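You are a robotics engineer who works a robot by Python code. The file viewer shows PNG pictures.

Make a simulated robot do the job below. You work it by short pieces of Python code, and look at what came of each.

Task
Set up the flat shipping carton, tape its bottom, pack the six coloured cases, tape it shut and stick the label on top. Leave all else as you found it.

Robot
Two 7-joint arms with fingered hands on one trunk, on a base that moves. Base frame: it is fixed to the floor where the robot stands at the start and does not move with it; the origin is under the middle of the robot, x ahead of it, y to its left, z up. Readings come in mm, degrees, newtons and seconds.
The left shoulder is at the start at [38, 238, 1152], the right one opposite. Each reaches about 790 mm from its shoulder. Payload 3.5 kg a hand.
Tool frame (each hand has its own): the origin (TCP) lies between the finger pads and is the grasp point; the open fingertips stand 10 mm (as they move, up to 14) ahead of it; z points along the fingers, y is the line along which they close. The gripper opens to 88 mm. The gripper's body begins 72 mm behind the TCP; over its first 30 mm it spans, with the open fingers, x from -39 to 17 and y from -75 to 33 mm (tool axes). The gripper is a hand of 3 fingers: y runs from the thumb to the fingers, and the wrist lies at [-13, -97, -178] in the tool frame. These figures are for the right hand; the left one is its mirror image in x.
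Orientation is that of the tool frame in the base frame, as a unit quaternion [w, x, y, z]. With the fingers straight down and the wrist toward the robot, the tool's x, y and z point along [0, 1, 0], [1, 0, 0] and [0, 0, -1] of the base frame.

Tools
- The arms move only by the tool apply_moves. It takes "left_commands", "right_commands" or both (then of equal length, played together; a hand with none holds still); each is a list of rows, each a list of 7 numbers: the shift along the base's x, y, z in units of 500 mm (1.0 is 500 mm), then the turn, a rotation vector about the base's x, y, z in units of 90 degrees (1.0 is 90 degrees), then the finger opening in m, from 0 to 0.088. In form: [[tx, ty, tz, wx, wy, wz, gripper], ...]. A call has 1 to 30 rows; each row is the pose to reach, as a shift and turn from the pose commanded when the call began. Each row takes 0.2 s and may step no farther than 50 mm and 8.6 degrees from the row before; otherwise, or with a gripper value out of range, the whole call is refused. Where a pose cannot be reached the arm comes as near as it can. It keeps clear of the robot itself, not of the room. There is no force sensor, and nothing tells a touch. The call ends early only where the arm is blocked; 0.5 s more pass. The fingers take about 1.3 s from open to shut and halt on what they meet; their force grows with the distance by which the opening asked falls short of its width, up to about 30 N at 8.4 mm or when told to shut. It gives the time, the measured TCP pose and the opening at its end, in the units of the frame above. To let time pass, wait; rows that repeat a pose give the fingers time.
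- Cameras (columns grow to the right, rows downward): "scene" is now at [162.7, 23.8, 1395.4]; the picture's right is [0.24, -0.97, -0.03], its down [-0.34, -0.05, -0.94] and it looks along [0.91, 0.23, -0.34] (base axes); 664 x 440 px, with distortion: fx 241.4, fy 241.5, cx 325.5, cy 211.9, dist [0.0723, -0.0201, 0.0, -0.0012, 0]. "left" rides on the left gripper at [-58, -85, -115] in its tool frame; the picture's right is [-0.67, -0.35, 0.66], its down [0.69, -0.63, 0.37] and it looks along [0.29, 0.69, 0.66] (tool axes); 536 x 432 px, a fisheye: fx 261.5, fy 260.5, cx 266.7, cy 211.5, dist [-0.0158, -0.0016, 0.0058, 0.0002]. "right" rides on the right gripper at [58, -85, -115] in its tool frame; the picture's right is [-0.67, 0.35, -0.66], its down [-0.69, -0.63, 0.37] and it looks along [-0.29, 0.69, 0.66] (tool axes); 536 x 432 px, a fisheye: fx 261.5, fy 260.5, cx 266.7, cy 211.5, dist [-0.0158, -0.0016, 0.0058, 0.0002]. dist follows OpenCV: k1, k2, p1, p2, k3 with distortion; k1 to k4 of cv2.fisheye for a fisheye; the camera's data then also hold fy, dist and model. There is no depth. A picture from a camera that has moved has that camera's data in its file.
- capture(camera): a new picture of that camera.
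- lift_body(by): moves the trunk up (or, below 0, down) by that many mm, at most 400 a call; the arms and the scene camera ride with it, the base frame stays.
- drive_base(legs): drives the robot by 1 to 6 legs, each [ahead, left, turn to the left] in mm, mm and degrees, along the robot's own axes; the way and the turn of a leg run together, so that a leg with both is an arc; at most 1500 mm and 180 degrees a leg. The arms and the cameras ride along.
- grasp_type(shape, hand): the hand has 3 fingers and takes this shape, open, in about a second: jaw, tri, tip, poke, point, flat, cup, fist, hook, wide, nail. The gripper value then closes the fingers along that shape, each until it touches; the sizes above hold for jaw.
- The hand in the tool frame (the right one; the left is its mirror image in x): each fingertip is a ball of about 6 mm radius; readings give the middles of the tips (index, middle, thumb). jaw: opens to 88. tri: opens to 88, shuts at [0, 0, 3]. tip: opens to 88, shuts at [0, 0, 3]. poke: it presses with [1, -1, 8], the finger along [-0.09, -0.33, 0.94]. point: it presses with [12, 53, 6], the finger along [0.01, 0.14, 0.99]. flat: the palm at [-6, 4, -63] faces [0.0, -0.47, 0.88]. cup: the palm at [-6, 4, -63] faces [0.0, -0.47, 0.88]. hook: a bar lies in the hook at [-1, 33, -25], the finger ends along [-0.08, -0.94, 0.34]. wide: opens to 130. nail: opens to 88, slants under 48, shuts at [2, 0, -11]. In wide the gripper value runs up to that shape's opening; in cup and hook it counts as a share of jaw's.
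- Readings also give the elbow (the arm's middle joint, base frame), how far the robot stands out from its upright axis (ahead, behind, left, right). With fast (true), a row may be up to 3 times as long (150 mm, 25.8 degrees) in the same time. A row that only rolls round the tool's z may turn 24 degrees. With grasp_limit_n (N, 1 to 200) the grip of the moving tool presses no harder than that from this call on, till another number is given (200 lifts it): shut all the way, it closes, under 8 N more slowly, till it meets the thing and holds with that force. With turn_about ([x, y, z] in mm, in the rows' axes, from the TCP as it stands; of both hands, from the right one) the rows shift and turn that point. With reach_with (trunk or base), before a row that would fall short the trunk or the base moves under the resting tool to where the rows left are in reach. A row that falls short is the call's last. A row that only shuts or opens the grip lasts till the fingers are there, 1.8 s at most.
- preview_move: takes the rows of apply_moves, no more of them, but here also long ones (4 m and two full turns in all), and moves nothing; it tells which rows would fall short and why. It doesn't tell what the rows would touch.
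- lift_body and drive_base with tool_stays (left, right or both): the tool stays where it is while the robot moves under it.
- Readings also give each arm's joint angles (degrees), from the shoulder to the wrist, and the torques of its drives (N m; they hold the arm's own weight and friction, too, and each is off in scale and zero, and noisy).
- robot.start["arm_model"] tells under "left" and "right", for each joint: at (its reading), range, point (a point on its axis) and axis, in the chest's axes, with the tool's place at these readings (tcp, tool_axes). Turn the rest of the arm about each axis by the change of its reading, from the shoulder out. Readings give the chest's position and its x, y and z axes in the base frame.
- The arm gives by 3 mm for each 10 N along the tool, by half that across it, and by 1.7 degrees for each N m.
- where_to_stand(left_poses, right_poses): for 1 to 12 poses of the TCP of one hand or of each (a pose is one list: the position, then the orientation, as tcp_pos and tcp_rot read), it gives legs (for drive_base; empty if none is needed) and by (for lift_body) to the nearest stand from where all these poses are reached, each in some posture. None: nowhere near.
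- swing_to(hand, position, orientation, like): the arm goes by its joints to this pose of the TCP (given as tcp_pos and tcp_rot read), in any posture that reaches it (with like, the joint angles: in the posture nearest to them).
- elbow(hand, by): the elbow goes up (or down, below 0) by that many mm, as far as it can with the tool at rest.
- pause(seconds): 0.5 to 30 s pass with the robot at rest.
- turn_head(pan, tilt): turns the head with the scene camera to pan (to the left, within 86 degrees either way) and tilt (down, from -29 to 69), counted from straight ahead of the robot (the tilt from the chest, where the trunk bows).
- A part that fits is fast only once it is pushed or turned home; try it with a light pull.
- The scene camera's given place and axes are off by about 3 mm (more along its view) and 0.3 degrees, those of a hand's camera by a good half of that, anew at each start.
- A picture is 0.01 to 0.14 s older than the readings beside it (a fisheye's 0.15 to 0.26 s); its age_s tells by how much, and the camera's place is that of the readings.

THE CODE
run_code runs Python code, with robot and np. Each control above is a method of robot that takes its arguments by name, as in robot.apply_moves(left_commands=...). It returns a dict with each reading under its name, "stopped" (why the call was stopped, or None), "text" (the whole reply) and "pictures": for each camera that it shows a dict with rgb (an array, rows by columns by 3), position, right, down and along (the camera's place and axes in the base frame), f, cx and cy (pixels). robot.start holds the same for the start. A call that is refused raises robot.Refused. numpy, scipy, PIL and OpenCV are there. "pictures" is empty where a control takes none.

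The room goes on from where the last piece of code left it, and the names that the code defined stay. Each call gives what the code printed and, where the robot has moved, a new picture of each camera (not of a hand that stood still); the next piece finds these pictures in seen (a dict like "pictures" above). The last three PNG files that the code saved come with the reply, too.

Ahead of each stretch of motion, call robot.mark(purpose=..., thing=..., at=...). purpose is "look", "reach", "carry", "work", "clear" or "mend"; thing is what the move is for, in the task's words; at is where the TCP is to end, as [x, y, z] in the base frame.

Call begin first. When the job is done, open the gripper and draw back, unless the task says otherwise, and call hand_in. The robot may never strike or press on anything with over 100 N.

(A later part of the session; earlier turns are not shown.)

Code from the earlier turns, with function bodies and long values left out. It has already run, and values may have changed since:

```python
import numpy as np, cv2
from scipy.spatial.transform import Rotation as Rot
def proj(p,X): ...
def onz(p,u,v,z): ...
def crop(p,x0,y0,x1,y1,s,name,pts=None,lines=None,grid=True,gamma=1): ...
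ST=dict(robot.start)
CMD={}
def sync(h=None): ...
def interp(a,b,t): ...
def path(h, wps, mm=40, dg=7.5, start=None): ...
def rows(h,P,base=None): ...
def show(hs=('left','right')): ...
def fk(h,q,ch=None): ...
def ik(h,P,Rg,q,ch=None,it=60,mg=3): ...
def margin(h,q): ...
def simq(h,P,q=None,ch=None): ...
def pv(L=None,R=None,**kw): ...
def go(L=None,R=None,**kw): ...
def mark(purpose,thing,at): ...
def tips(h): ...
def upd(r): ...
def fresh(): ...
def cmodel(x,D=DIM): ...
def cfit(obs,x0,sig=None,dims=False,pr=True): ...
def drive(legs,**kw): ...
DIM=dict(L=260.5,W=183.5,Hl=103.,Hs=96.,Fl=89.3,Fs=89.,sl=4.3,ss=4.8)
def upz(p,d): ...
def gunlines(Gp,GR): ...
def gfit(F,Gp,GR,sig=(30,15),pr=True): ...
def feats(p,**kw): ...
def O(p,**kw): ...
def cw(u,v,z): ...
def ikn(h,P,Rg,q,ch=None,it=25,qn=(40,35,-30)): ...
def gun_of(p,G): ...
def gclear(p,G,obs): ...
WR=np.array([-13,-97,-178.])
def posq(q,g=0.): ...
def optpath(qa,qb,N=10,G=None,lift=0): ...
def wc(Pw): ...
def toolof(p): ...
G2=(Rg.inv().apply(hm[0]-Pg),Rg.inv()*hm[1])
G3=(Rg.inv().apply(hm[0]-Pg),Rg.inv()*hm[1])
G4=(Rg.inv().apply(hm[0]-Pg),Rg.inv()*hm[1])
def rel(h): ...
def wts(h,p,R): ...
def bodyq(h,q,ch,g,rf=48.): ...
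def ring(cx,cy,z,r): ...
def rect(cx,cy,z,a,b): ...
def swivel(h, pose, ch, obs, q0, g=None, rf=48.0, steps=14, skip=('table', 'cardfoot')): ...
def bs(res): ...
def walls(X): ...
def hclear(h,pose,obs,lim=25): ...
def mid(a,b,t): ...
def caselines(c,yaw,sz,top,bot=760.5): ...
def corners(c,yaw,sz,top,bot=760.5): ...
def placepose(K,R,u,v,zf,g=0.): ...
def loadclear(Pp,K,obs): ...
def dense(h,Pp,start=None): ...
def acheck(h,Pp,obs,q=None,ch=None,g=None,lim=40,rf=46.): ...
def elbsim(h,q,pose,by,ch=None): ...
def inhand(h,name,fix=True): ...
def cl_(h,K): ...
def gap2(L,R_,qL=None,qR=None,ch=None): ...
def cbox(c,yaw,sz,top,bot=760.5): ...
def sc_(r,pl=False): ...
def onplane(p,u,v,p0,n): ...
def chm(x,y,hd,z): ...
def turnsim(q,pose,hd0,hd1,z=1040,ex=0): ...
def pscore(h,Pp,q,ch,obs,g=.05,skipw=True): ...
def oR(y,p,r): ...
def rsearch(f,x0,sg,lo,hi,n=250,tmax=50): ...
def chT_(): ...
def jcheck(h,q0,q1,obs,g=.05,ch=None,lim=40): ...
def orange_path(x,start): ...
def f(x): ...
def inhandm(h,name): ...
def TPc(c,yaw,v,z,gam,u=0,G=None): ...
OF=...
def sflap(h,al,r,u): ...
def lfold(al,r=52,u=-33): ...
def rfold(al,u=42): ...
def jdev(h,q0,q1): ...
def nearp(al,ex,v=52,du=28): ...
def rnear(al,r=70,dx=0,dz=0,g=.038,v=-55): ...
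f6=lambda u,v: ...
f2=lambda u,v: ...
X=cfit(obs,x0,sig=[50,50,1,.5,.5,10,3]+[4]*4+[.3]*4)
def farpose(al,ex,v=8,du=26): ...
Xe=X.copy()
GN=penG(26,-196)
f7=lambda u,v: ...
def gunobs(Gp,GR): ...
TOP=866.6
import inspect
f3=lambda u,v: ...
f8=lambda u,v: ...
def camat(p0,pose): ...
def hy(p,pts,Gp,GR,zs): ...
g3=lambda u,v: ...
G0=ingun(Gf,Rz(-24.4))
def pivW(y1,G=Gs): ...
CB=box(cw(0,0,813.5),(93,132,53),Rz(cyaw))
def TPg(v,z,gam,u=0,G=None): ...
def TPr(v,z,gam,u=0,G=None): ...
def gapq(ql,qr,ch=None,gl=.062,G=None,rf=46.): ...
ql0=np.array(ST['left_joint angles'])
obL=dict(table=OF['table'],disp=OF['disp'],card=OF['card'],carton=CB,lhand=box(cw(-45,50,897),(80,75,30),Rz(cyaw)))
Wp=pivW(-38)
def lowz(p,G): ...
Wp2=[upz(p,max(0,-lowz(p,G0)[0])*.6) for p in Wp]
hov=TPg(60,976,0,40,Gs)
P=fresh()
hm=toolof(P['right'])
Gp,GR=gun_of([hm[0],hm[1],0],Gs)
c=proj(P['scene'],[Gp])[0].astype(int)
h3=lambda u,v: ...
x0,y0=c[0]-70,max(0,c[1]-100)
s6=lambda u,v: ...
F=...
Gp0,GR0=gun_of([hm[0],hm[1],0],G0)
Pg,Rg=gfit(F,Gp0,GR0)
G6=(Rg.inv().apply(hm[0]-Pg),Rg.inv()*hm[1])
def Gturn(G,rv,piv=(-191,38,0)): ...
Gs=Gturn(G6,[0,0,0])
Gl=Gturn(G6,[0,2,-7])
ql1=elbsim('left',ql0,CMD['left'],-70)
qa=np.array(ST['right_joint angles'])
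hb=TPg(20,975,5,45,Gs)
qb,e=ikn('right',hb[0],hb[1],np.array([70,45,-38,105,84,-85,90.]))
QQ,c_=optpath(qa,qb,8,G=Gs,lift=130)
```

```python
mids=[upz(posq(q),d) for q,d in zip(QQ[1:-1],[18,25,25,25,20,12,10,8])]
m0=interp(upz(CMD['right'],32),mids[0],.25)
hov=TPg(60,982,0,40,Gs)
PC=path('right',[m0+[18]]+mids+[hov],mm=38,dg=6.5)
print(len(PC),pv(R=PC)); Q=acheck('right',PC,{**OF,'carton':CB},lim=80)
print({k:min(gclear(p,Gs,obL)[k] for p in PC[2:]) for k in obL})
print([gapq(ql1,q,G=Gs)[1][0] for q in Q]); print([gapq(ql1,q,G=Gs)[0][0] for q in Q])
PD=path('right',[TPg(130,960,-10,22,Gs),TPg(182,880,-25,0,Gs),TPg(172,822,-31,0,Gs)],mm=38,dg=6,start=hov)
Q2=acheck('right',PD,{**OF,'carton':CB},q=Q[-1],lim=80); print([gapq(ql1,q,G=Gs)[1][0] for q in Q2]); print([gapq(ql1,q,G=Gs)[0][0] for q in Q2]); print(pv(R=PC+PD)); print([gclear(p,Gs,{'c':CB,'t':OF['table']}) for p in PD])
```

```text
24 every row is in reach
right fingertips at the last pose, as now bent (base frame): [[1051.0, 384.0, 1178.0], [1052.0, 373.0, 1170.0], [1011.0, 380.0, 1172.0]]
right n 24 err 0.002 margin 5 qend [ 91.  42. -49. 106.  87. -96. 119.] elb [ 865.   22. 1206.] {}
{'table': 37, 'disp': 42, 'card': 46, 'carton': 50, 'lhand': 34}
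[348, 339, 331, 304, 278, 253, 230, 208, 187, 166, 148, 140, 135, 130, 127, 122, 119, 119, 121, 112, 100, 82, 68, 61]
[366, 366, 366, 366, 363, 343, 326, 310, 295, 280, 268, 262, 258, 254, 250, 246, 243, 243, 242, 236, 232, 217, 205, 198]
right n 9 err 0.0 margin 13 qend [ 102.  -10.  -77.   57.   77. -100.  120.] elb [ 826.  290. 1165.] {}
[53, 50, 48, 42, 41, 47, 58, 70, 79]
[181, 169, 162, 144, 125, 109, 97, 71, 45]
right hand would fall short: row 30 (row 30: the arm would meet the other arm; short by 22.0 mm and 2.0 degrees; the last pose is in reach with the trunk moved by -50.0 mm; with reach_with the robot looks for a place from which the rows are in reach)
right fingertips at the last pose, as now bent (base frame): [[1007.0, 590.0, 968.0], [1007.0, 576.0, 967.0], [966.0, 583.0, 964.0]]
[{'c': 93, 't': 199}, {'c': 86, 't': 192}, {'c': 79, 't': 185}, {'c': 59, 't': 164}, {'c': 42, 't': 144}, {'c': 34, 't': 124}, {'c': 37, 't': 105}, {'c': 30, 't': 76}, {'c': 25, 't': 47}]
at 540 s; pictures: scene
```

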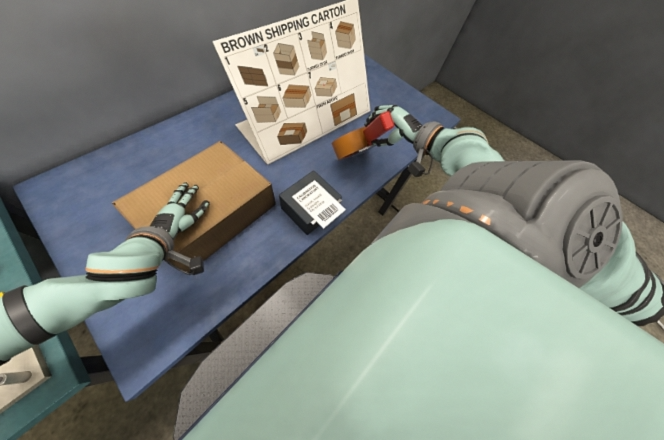

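```python
r=go(R=PC[:7]); print(ST['right_fingertips'])
def gv(G,sc=True,top=True):
    global P,hm,Gp,GR,c
    P=fresh(); hm=toolof(P['right']); Gp,GR=gun_of([hm[0],hm[1],0],G); print('roller by hand pose',Gp.round(1),wc(Gp).round(1))
    tl=[[cw(u,v,TOP) for u,v in((-93,131.5),(93,131.5),(93,-131.5),(-93,-131.5),(-93,131.5))]] if top else []
    crop(P['right'],110,50,400,420,3,'/tmp/a.png',gamma=.6,lines=gunlines(Gp,GR)+tl)
    c=proj(P['scene'],[Gp])[0].astype(int); x0,y0=max(0,c[0]-100),max(0,c[1]-110)
    if sc: crop(P['scene'],x0,y0,x0+180,y0+170,6,'/tmp/b.png',gamma=.7,lines=gunlines(Gp,GR)+tl)
gv(G6)
```

```text
right pos [ 883.     2.8 1027.9] err [2.2 1.5 1. ] [-0.   0.   0.2] w 27.1 q [-29.8  49.1  32.9 138.8  81.  -33.2  27.6] elbow [ 430.5 -119.7 1019.1]
base [512.6, 350.9, -0.4] chest [519.6, 353.1, 1171.0] t 542.2
[[5.5, 17.2, 3.3], [-9.3, 18.5, 2.6], [-0.2, -24.6, 2.2]]
roller by hand pose [975.2 -38.3 860.1] [ -26.1 -317.5  860.1]
at 542 s; pictures: scene, right, a.png, b.png
```

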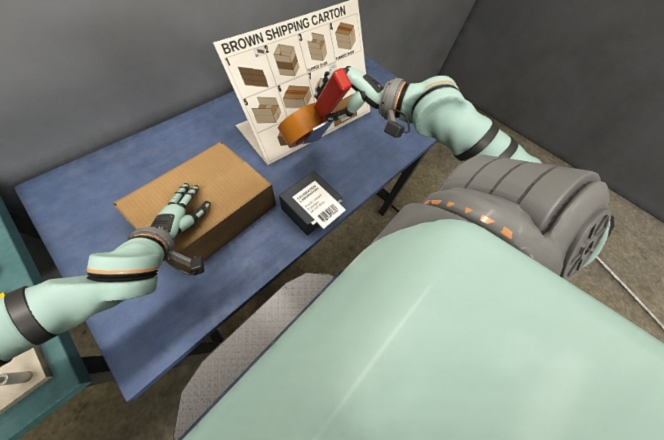

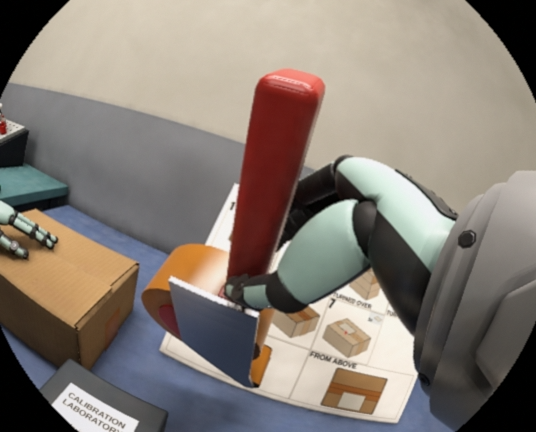

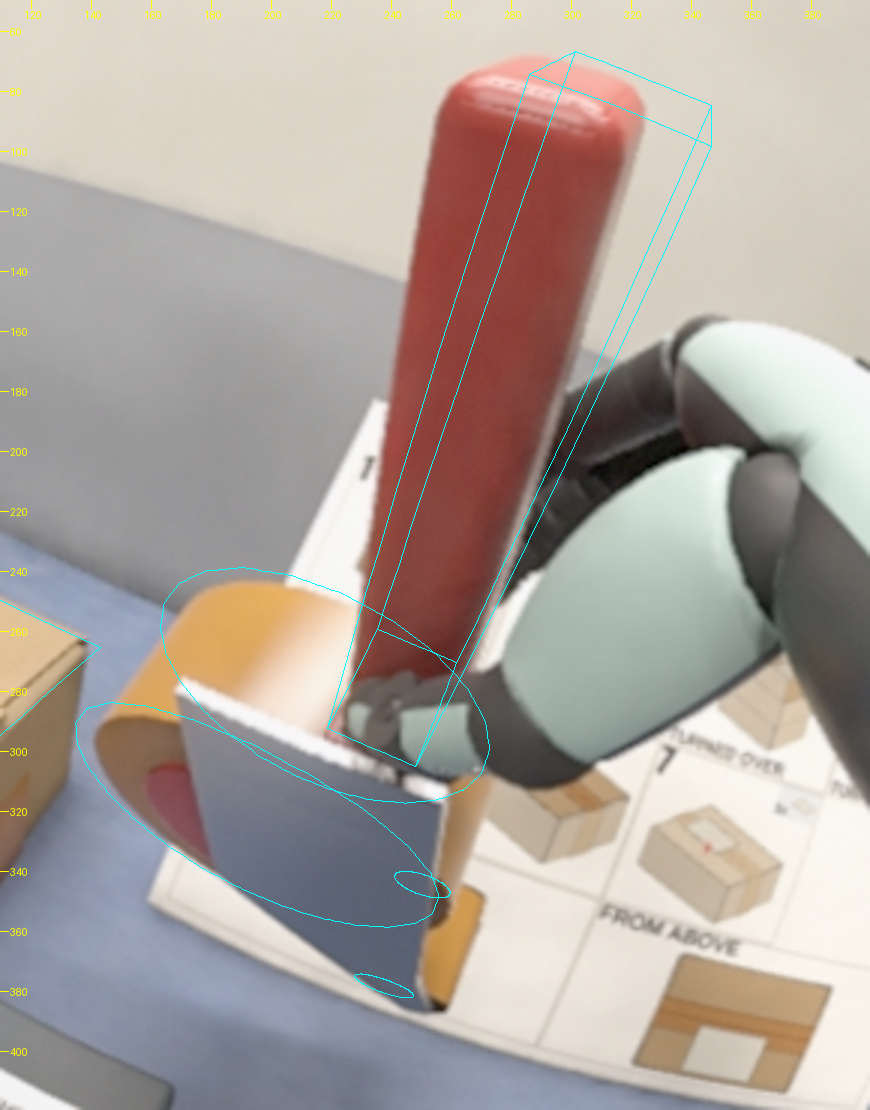

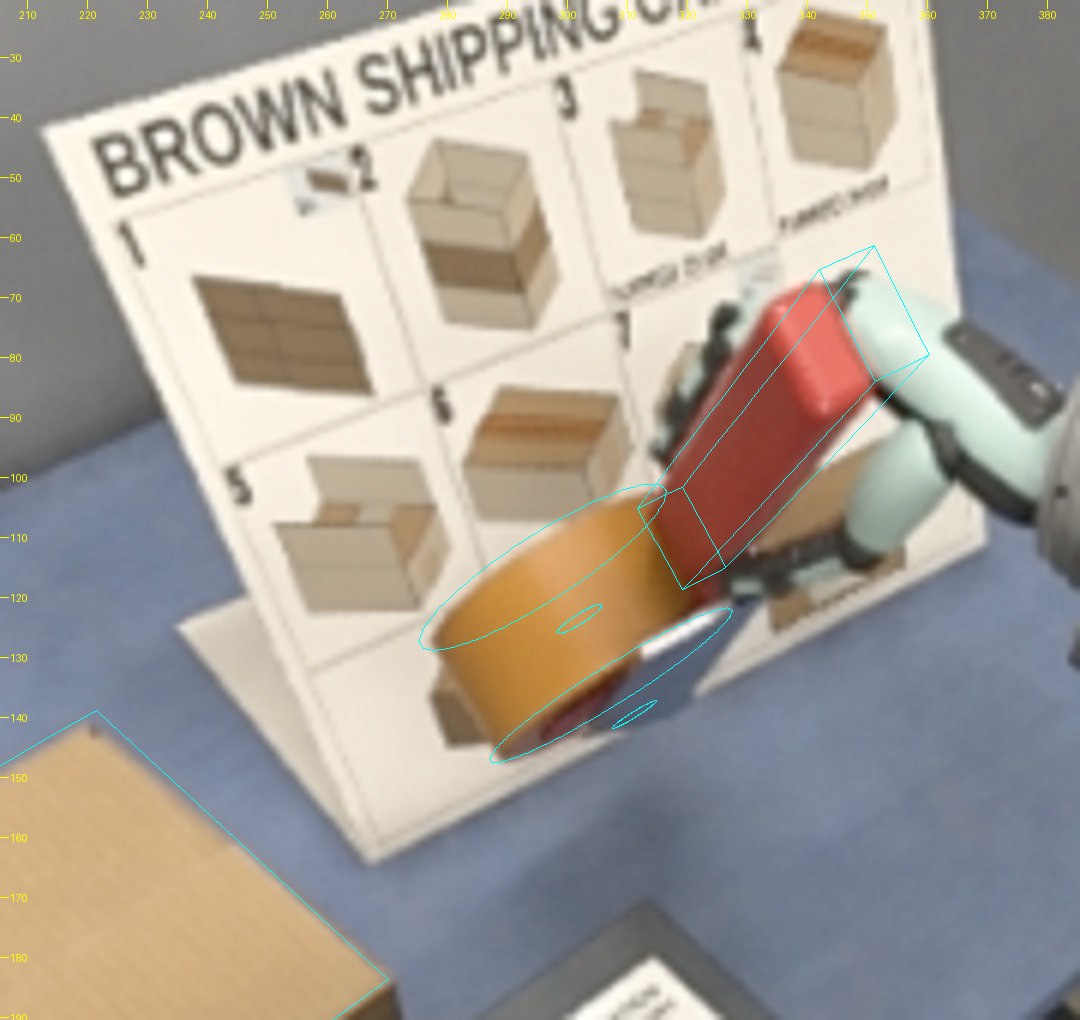

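```python
r=go(R=PC[7:]); print(ST['right_fingertips'])
cl=CMD['left']; r=upd(robot.elbow(hand='left',by=-75)); print(r['stopped']); show(); print(wc(tips('left')).round(1))
r=upd(robot.turn_head(pan=5,tilt=46))
gv(G6); crop(P['left'],100,0,536,432,2,'/tmp/c.png',gamma=.7,lines=cmodel(Xe)[1])
```

```text
right pos [1032.5  379.7 1175.2] err [ 0.6  1.6 -0.5] [ 0.1  0.1 -0.2] w 26.1 q [ 91.7  43.1 -49.8 107.5  87.8 -95.6 120.8] elbow [ 867.8   20.3 1215. ]
base [512.6, 350.9, -0.4] chest [522.4, 354.1, 1172.4] t 546.9
[[5.5, 17.2, 3.3], [-9.3, 18.5, 2.6], [-0.8, -23.5, 2.6]]
None
left pos [955.5 330.7 833.8] err [ 0.6 -0.3  4.9] [-0.9 -0.7 -0.1] w 45.4 q [ 52.   36.  -71.  113.   26.9 -63.9  77. ] elbow [ 793.4  708.8 1003.9]
right pos [1032.4  379.8 1175.2] err [ 0.5  1.7 -0.5] [ 0.1  0.1 -0.2] w 26.1 q [ 91.8  43.1 -49.8 107.4  87.9 -95.6 120.8] elbow [ 864.2   20.3 1210.2]
base [512.6, 350.8, -0.4] chest [522.7, 353.7, 1171.3] t 547.9
[[  5.2  -3.4 870.4]
 [ 27.8   8.2 867.8]
 [-44.6   3.3 873.1]]
roller by hand pose [1032.4  340.4  982.5] [ 39.7  59.8 982.5]
at 550 s; pictures: scene, right, a.png, b.png, c.png
```

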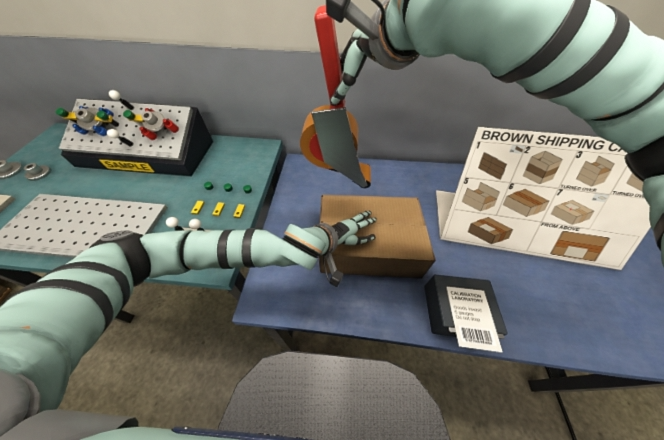

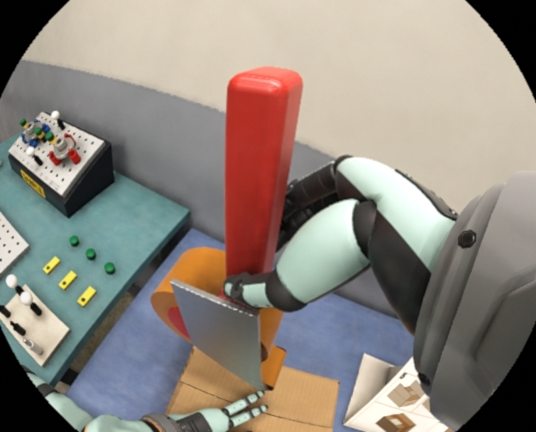

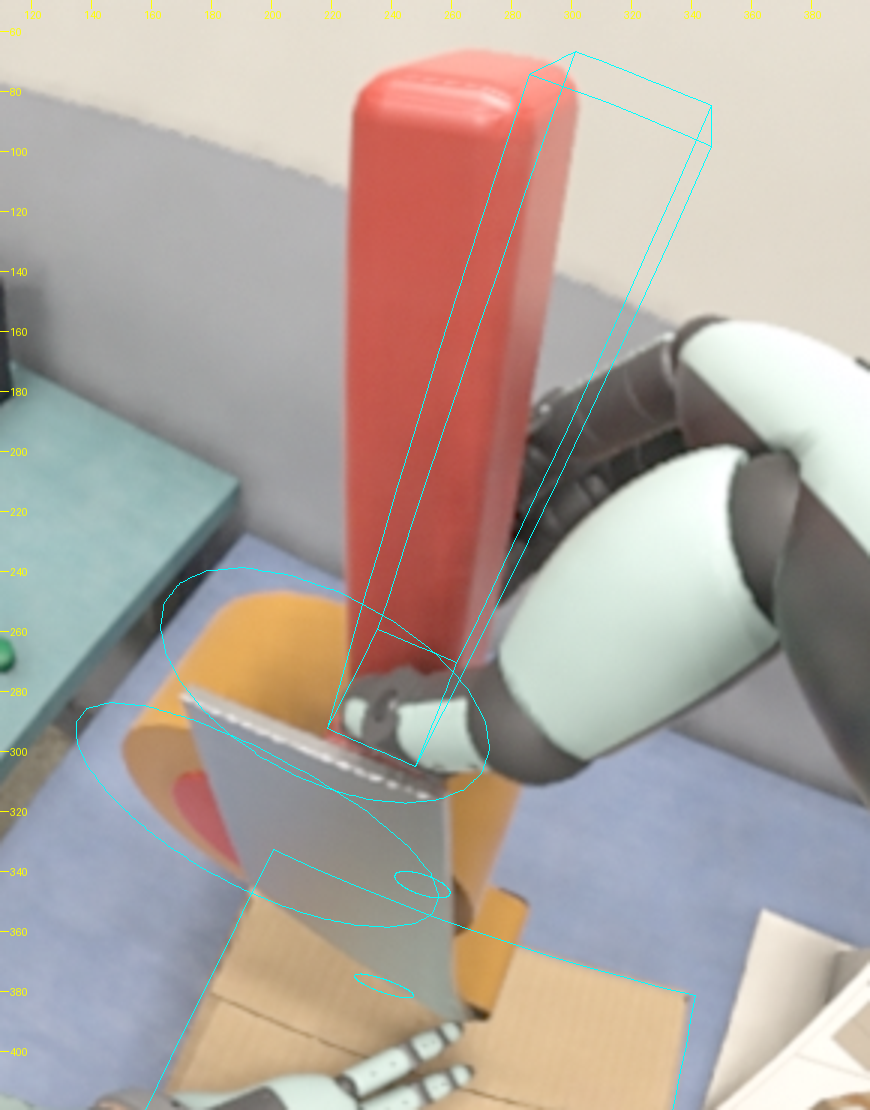

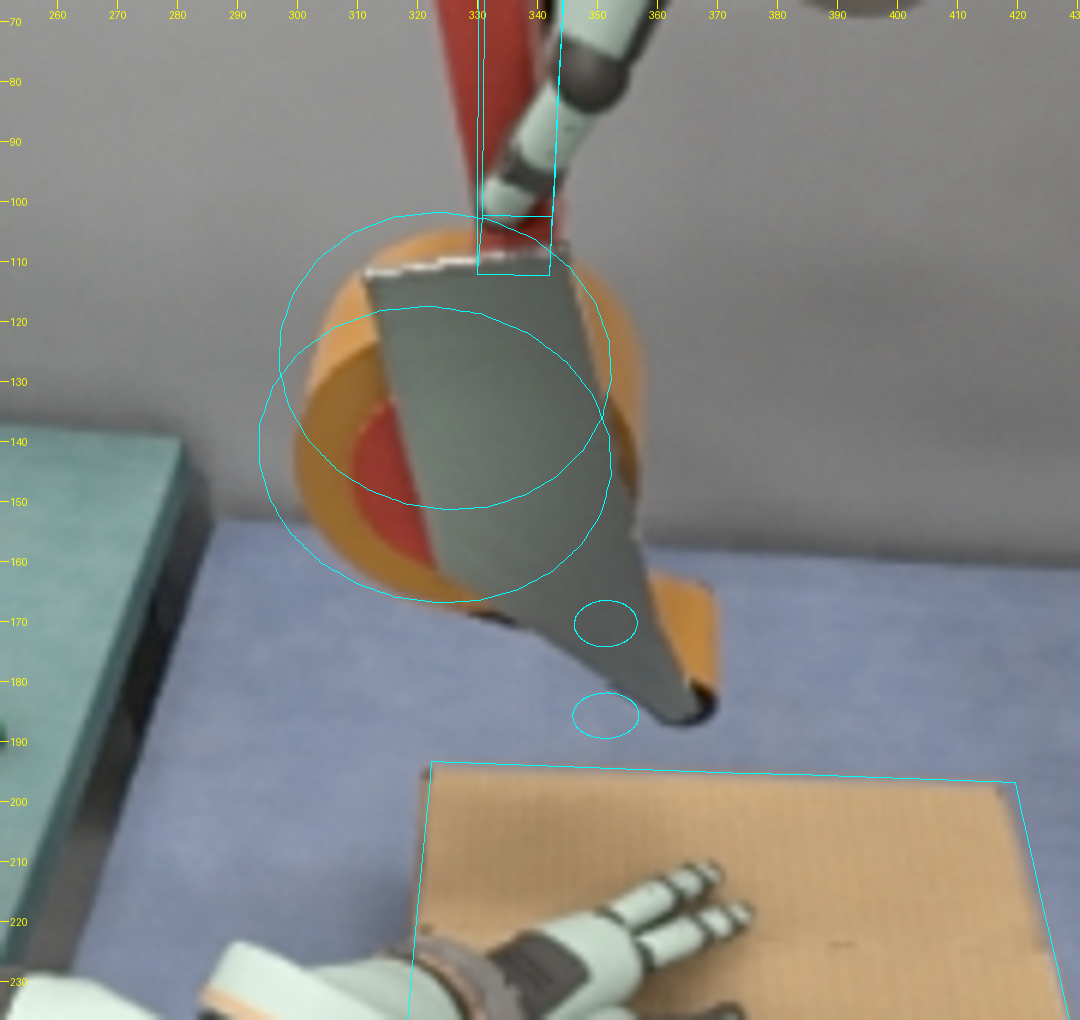

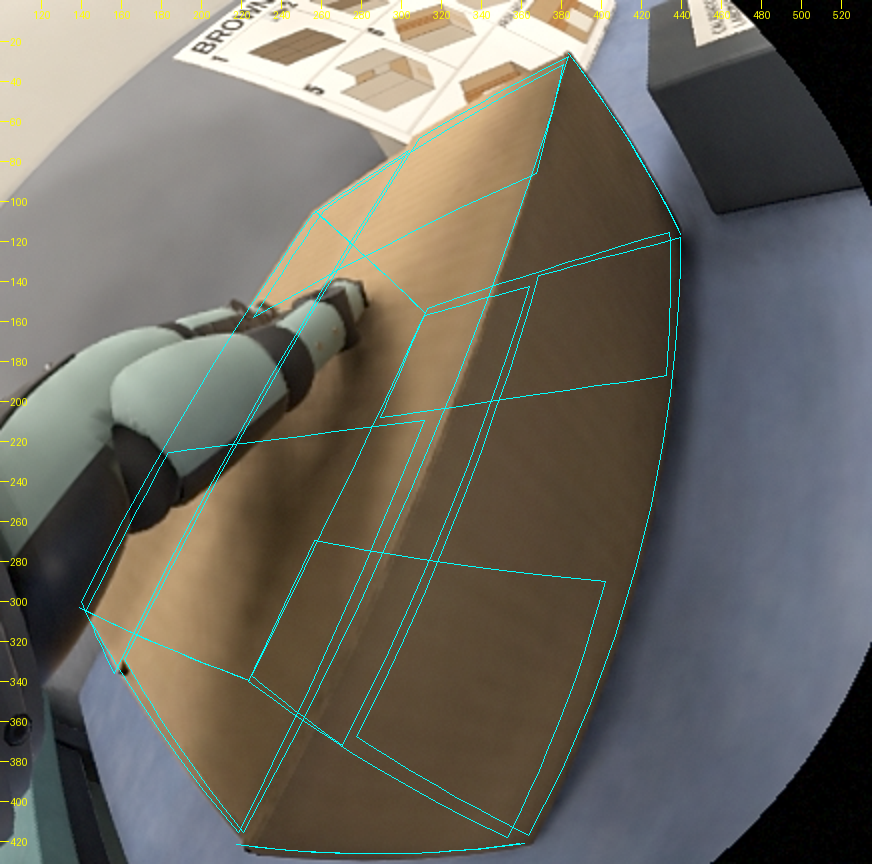

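```python
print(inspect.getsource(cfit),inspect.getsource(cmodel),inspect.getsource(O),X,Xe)
crop(P['scene'],305,185,445,290,8,'/tmp/a.png',gamma=.7)
crop(P['right'],155,335,355,432,6,'/tmp/b.png',gamma=.8)
```

```text
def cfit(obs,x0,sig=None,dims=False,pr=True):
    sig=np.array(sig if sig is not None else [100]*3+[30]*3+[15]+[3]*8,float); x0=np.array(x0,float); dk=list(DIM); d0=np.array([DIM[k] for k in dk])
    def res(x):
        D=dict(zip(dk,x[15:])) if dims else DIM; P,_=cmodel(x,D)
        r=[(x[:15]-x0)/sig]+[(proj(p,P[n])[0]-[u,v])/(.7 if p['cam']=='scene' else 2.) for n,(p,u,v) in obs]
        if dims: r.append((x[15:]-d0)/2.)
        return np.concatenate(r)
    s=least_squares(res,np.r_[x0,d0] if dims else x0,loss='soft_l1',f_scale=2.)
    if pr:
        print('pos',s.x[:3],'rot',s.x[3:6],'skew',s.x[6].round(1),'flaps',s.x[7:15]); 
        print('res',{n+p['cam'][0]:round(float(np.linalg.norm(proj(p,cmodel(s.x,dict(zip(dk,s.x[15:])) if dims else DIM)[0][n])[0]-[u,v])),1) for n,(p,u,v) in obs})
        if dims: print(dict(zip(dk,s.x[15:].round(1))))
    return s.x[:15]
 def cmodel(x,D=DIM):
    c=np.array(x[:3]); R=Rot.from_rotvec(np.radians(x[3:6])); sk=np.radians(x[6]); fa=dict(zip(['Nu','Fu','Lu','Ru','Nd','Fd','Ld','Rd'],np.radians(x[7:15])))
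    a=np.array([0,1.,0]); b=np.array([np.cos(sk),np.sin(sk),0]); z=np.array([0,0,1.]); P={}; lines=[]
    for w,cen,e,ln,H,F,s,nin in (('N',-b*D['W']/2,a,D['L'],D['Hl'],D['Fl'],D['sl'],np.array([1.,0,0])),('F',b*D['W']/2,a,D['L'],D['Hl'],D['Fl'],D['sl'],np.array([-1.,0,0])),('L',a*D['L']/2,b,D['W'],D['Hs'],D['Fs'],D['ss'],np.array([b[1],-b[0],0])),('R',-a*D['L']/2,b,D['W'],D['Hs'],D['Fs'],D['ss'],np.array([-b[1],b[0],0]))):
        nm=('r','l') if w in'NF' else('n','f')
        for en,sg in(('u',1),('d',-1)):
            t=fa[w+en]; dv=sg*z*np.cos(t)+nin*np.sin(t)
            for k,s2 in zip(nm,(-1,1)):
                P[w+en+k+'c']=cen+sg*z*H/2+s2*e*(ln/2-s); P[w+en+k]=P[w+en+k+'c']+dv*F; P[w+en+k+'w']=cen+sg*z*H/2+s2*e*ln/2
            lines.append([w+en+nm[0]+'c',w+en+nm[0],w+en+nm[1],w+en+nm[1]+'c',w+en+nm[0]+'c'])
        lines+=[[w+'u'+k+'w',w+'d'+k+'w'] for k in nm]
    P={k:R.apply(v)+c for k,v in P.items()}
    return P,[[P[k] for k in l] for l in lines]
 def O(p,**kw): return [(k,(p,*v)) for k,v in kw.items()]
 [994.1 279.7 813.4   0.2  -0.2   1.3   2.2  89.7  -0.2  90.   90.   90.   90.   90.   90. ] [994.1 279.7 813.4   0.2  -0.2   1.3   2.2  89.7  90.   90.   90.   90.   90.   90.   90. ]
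at 550 s; pictures: a.png, b.png
```

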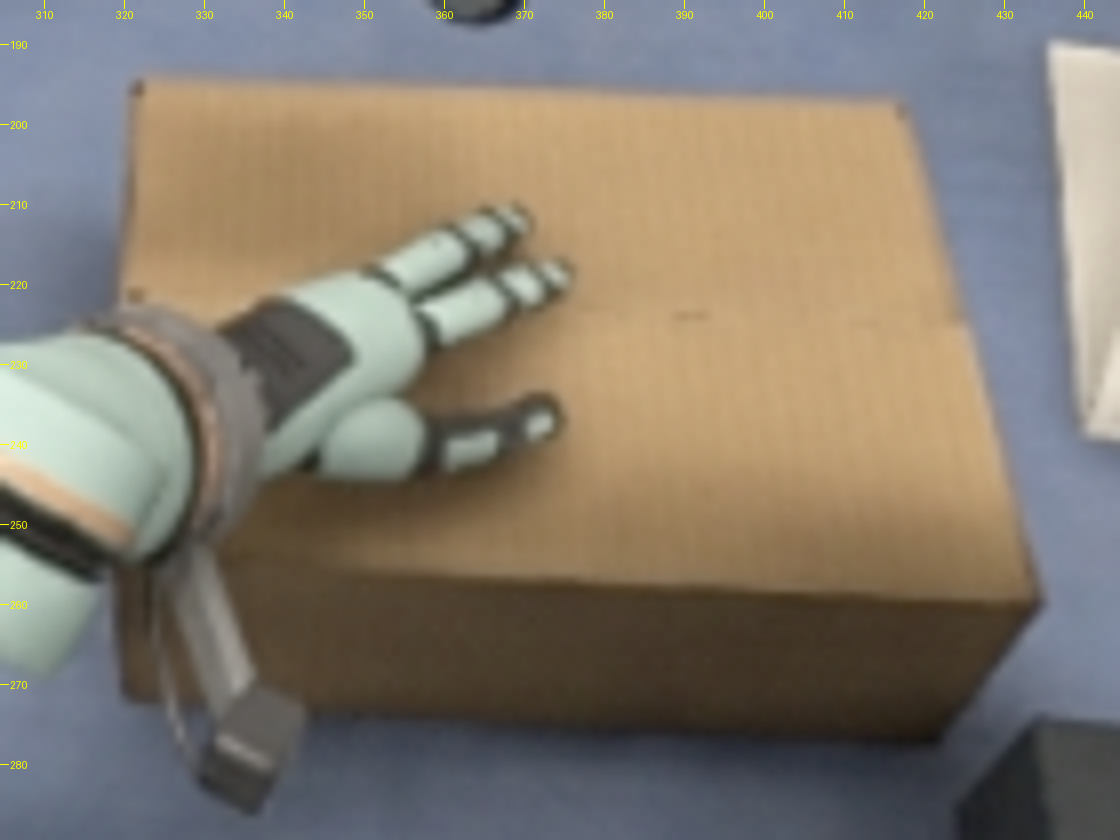

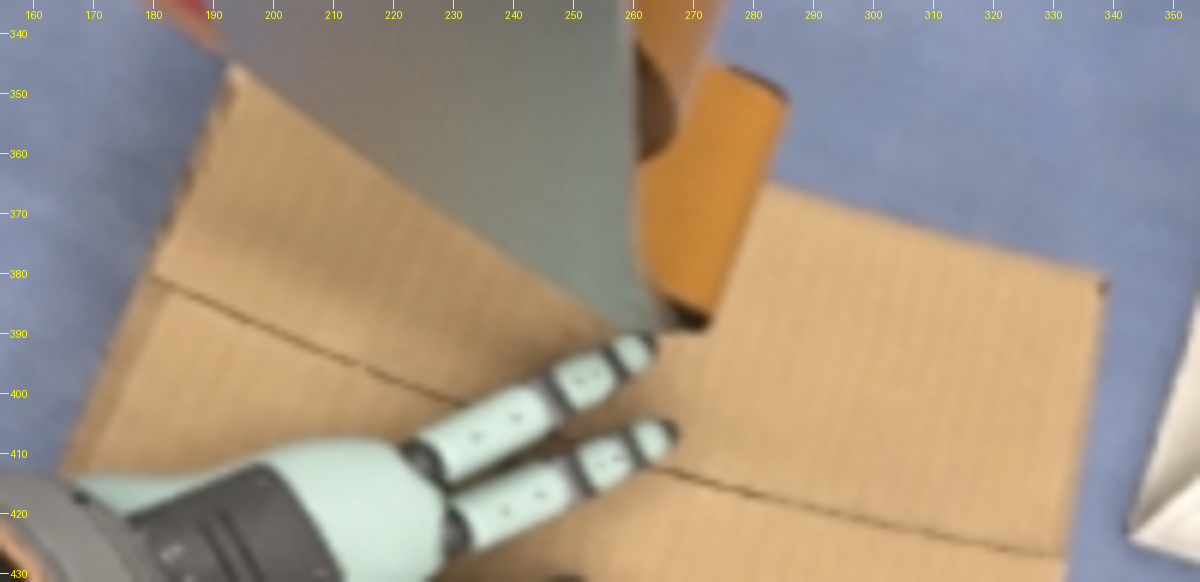

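```python
s8=lambda u,v:(305+u/8-.5,185+v/8-.5); r6=lambda u,v:(155+u/6-.5,335+v/6-.5)
for nm,uv,z in(('FL',s8(132,79),TOP),('FR',s8(905,103),TOP),('NR',s8(1044,603),TOP),('seamR',s8(968,325),TOP),('seamL',s8(124,296),TOP),('seam',s8(690,316),TOP),('NRb',s8(937,745),761),('NLb',s8(122,699),761),('Nmid',s8(500,577),TOP)):
    print(nm,wc(onz(P['scene'],*uv,z)).round(1))
for nm,uv in(('seamL',r6(148,276)),('seamR',r6(1068,557)),('seam',r6(750,492)),('seam2',r6(400,380)),('FR',r6(1108,275)),('F',r6(800,192)),('L1',r6(225,75)),('L2',r6(60,470))):
    print('r',nm,wc(onz(P['right'],*uv,TOP)).round(1))
for nm,uv in(('seamR',(305,73)),('seamL',(160,336)),('NR',(385,27)),('NL',(222,428)),('FR',(256,106))):
    print('l',nm,wc(onz(P['left'],*uv,TOP)).round(1))
print('l NRb',wc(onz(P['left'],440,117,761)).round(1),wc(onz(P['left'],365,422,761)).round(1)); print(DIM)
```

```text
FL [ 89.1 135.3 866.6]
FR [  91.2 -125.8  866.6]
NR [ -91.7 -133.2  866.6]
seamR [   1.4 -130.   866.6]
seamL [ -2.1 131.  866.6]
seam [ -0.1 -46.  866.6]
NRb [ -89.9 -135.4  761. ]
NLb [-91.  128.1 761. ]
Nmid [-93.4  16.5 866.6]
r seamL [  0.1 128.6 866.6]
r seamR [   2.7 -132.2  866.6]
r seam [  1.7 -36.6 866.6]
r seam2 [  1.3  59.7 866.6]
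r FR [  94.  -127.   866.6]
r F [ 93.2 -26.2 866.6]
r L1 [ 62.6 133.8 866.6]
r L2 [-59.7 127.1 866.6]
l seamR [  -3.5 -119.2  866.6]
l seamL [ -7.3 126.1 866.6]
l NR [ -96.2 -120.4  866.6]
l NL [-97.2 124.5 866.6]
l FR [  85.2 -119.1  866.6]
l NRb [ -91.2 -132.2  761. ] [-93.2 125.9 761. ]
{'L': 260.5, 'W': 183.5, 'Hl': 103.0, 'Hs': 96.0, 'Fl': 89.3, 'Fs': 89.0, 'sl': 4.3, 'ss': 4.8}
at 550 s; pictures: none, as the robot has not moved
```

```python
ql1=np.array(ST['left_joint angles'])
PD=path('right',[TPg(150,968,-8,22),TPg(198,895,-25,2),TPg(182,840,-31,0),TPg(166,816,-32,0)+[14],TPg(163,815,-32,0)+[4]],mm=34,dg=5.5)
Q2=acheck('right',PD,{**OF,'carton':CB},lim=80); print([gapq(ql1,q,G=Gs)[1][0] for q in Q2]); print([gapq(ql1,q,G=Gs)[0][0] for q in Q2]); print([gclear(p,Gs,{'c':CB})['c'] for p in PD])
mark('work','tape gun on the left end wall',TPg(139,858,-32)[0])
r=go(R=PD); print(ST['right_fingertips'])
gv(Gl)
```

```text
right n 16 err 0.001 margin 5 qend [ 104.  -15.  -80.   47.   83. -103.  115.] elb [ 811.  315. 1168.] {}
[53, 51, 51, 48, 42, 38, 38, 41, 46, 49, 55, 64, 67, 69, 67, 64]
[185, 177, 173, 172, 157, 142, 128, 116, 107, 95, 76, 57, 50, 44, 37, 36]
[98, 97, 96, 95, 81, 68, 58, 52, 50, 35, 24, 18, 13, 8, 3, 0]
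right hand would fall short: row 9, 10, 11, 12, 13, 14, 15, 16 (row 9: the arm would meet the robot's body; short by 18.0 mm and 2.0 degrees; no clear posture reaches the last pose from here; it does with the base 0.0 mm ahead and 100.0 to the left; it does with the tool turned by [15.0, 0.0, 1.0] degrees about the base axes; with reach_with the robot looks for a place from which the rows are in reach)
right fingertips at the last pose, as now bent (base frame): [[1007.0, 583.0, 957.0], [1007.0, 568.0, 960.0], [966.0, 577.0, 956.0]]
Traceback (most recent call last):
  File "code387", line 5, in <module>
    r=go(R=PD); print(ST['right_fingertips'])
  File "code20", line 15, in go
    print(t); raise RuntimeError('preview falls short')
              ^^^^^^^^^^^^^^^^^^^^^^^^^^^^^^^^^^^^^^^^^
RuntimeError: preview falls short
at 550 s; pictures: scene
```

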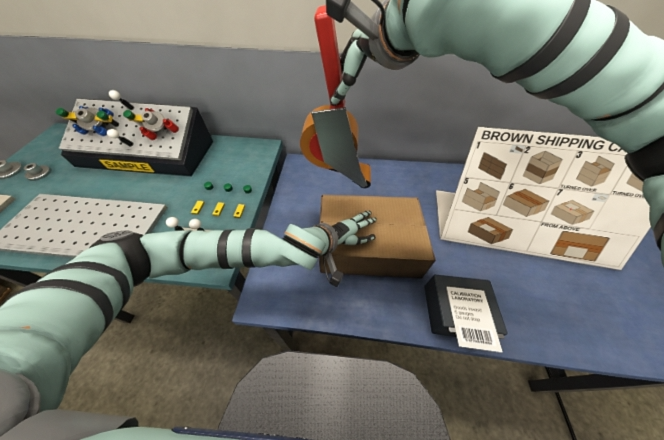

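```python
print({k:v for k,v in ST.items() if 'stand' in k or 'out' in k})
b=ST['robot x, y, heading']; qr0=np.array(ST['right_joint angles'])
PW=path('right',[TPg(139,812,-32),TPg(139,850,-32),TPg(139,860,-22),TPg(139,867,-8),TPg(137.5,872,6),TPg(134.5,875,17),TPg(129,876,25),TPg(115,876,28),TPg(99,875.5,30)],start=PD[-1],mm=20,dg=6)
PT=path('right',[TPg(60,875,33),TPg(0,875.5,36),TPg(-40,876,39),TPg(-85,877,44),TPg(-122,877.5,48)],start=PW[-1])
for hd in(10,15,20):
    ch=chm(b[0],b[1],hd,1172); ql,e=ik('left',CMD['left'][0],CMD['left'][1],ql1,ch); qr,e=ik('right',CMD['right'][0],CMD['right'][1],qr0,ch)
    Q,E=simq('right',PD+PW+PT,qr,ch); n=len(PD)
    print(hd,'ql',ql.round(),fk('left',ql,ch)[2][3].round(),'min q2',Q[:,1].min().round(),'margin',round(min(margin('right',q) for q in Q)),E.max().round(3),Q[n].round(),Q[n+len(PW)-1].round(),Q[-1].round())
    print('  arms',min(gapq(ql,q,ch)[0][0] for q in Q[:n+len(PW)]),'gun',[gapq(ql,q,ch)[1] for q in Q[n:n+len(PW)][::2]])
for uv in((227,400),(265,358),(345,352),(405,365),(440,405),(270,335),(278,345),(243,322)): print(uv,onz(P['scene'],*uv,250).round(),onz(P['scene'],*uv,30).round())
crop(P['scene'],200,290,470,440,4,'/tmp/a.png',gamma=.6)
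```

```text
{'stands out': [564.0, 237.0, 416.0, 399.0], 'right hand out of reach, approached as far as the arm can': 'row 5 (row 5: joint 3, 4 at its end (1 is at the shoulder); short by 39.0 mm and 0.0 degrees)', "right joints allow a turn about the tool's z of": [80.0, -150.0], "left joints allow a turn about the tool's z of": [210.0, -100.0]}
10 ql [ 59.  26. -76. 102.  31. -57.  70.] [ 764.  699. 1010.] min q2 -3.0 margin 8 0.002 [  99.    2.  -82.   67.   88. -114.  130.] [ 54.  76. -46. 136.  52. -54. 134.] [-36.  98.  15. 105.  12.  36. 128.]
  arms 47 gun [(66, 'ring', [-100.0, 0.0, -25.0]), (54, 'ring', [-100.0, 0.0, -25.0]), (45, 'ring', [-50.0, 15.0, -22.0]), (38, 'ring', [-50.0, 15.0, -22.0]), (32, 'ring', [-50.0, 15.0, -22.0]), (26, 'ring', [-50.0, 15.0, -22.0]), (21, 'ring', [-50.0, 15.0, -22.0]), (18, 'ring', [-50.0, 15.0, -22.0]), (16, 'palm', [-50.0, 15.0, -22.0]), (7, 'palm', [-50.0, 15.0, -22.0]), (-1, 'palm', [-50.0, 15.0, -22.0])]
15 ql [ 62.  21. -78.  98.  33. -53.  66.] [ 749.  693. 1015.] min q2 4.0 margin 3 0.002 [  98.    8.  -82.   74.   91. -119.  137.] [ 49.  86. -44. 140.  48. -51. 140.] [ 117.  128. -144.  109.    7.   41.  125.]
  arms 50 gun [(66, 'ring', [-100.0, 0.0, -25.0]), (54, 'ring', [-100.0, 0.0, -25.0]), (45, 'ring', [-50.0, 15.0, -22.0]), (38, 'ring', [-50.0, 15.0, -22.0]), (32, 'ring', [-50.0, 15.0, -22.0]), (26, 'ring', [-50.0, 15.0, -22.0]), (21, 'ring', [-50.0, 15.0, -22.0]), (18, 'ring', [-50.0, 15.0, -22.0]), (16, 'ring', [-50.0, 15.0, -22.0]), (7, 'palm', [-50.0, 15.0, -22.0]), (-1, 'palm', [-50.0, 15.0, -22.0])]
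20 ql [ 65.  16. -80.  93.  35. -50.  63.] [ 734.  686. 1021.] min q2 11.0 margin 3 0.017 [  96.   15.  -82.   81.   94. -123.  143.] [ 18.  56.   0. 141.  68. -80. 115.] [-32.  56.  41. 110. 142. -54.  29.]
  arms 53 gun [(66, 'ring', [-100.0, 0.0, -25.0]), (54, 'ring', [-100.0, 0.0, -25.0]), (45, 'ring', [-50.0, 15.0, -22.0]), (38, 'ring', [-50.0, 15.0, -22.0]), (32, 'ring', [-50.0, 15.0, -22.0]), (26, 'ring', [-50.0, 15.0, -22.0]), (21, 'ring', [-50.0, 15.0, -22.0]), (18, 'ring', [-50.0, 15.0, -22.0]), (16, 'ring', [-50.0, 15.0, -22.0]), (8, 'palm', [-50.0, 15.0, -22.0]), (1, 'palm', [-50.0, 15.0, -22.0])]
(227, 400) [618. 726. 250.] [613. 798.  30.]
(265, 358) [750. 623. 250.] [772. 674.  30.]
(345, 352) [795. 310. 250.] [825. 300.  30.]
(405, 365) [774.  80. 250.] [800.  24.  30.]
(440, 405) [669. -27. 250.] [ 674. -103.   30.]
(270, 335) [830. 622. 250.] [867. 673.  30.]
(278, 345) [797. 581. 250.] [828. 625.  30.]
(243, 322) [871. 748. 250.] [916. 825.  30.]
at 550 s; pictures: a.png
```

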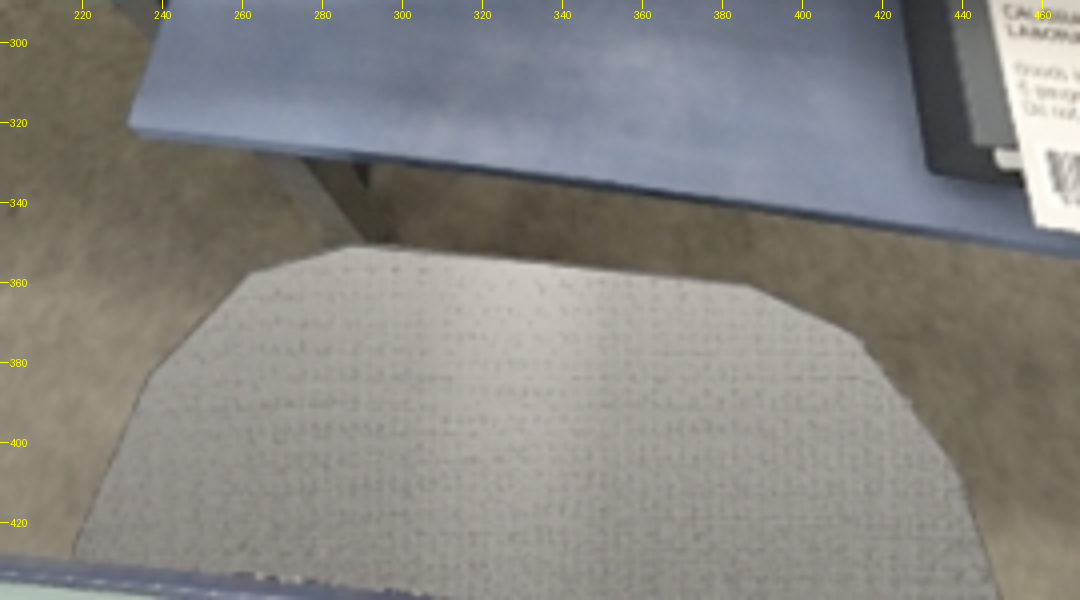

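```python
mark('carry','tape gun',PD[-1][0])
cl,cr=CMD['left'],CMD['right']
r=drive([[0,0,10.5]],tool_stays='both'); print(wc(tips('left')).round(1),ST['right_fingertips'])
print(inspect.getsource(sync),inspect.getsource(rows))
print(pv(R=PD)); print(pv(R=PD+PW))
```

```text
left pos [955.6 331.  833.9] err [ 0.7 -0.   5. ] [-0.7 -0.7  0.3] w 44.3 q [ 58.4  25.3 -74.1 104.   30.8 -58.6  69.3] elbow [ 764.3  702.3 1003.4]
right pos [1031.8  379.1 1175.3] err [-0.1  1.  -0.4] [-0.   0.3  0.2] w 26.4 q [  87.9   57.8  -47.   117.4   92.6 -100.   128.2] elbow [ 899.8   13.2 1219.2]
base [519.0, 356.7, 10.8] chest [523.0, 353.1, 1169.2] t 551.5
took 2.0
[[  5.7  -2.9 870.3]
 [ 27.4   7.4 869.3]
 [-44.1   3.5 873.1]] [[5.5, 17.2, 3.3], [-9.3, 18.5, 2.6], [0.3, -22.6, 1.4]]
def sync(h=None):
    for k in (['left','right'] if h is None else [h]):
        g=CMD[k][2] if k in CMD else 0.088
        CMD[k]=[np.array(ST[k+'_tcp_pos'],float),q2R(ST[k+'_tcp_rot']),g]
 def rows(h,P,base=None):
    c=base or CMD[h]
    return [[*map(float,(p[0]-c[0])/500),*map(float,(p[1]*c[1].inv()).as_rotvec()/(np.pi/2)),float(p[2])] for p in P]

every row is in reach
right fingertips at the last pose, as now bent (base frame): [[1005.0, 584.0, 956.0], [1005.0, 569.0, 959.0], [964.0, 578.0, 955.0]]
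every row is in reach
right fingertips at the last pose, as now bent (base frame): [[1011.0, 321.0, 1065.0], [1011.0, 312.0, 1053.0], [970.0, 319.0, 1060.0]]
at 552 s; pictures: scene
```

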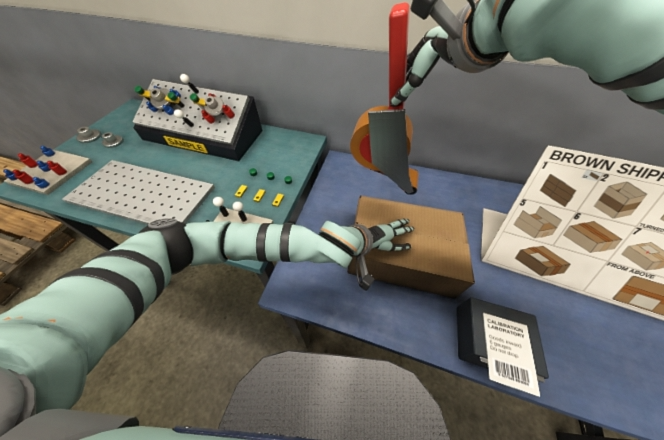

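```python
mark('work','tape gun on the left end wall',TPg(139,858,-32)[0])
print((PD[-1][0]+PD[-1][1].apply(ST['right_fingertips'])).round(1))
r=go(R=PD); print(ST['right_fingertips'])
gv(Gl)
```

```text
[[1004.8  582.8  956.4]
 [1006.2  568.3  959.7]
 [ 965.   576.9  956.1]]
right pos [987.3 578.1 958.3] err [-0.2  0.7 -0.9] [-0.1  0.7 -0.1] w 26.3 q [ 100.8    1.2  -81.3   66.5   90.5 -115.4  131.1] elbow [ 873.1  309.7 1175.3]
base [519.0, 356.7, 10.8] chest [522.7, 356.1, 1166.7] t 555.9
[[5.5, 17.2, 3.3], [-9.1, 19.7, 3.5], [0.3, -22.6, 1.4]]
roller by hand pose [988.5 444.8 814.8] [ -1.9 165.2 814.8]
at 556 s; pictures: scene, right, left, a.png, b.png
```

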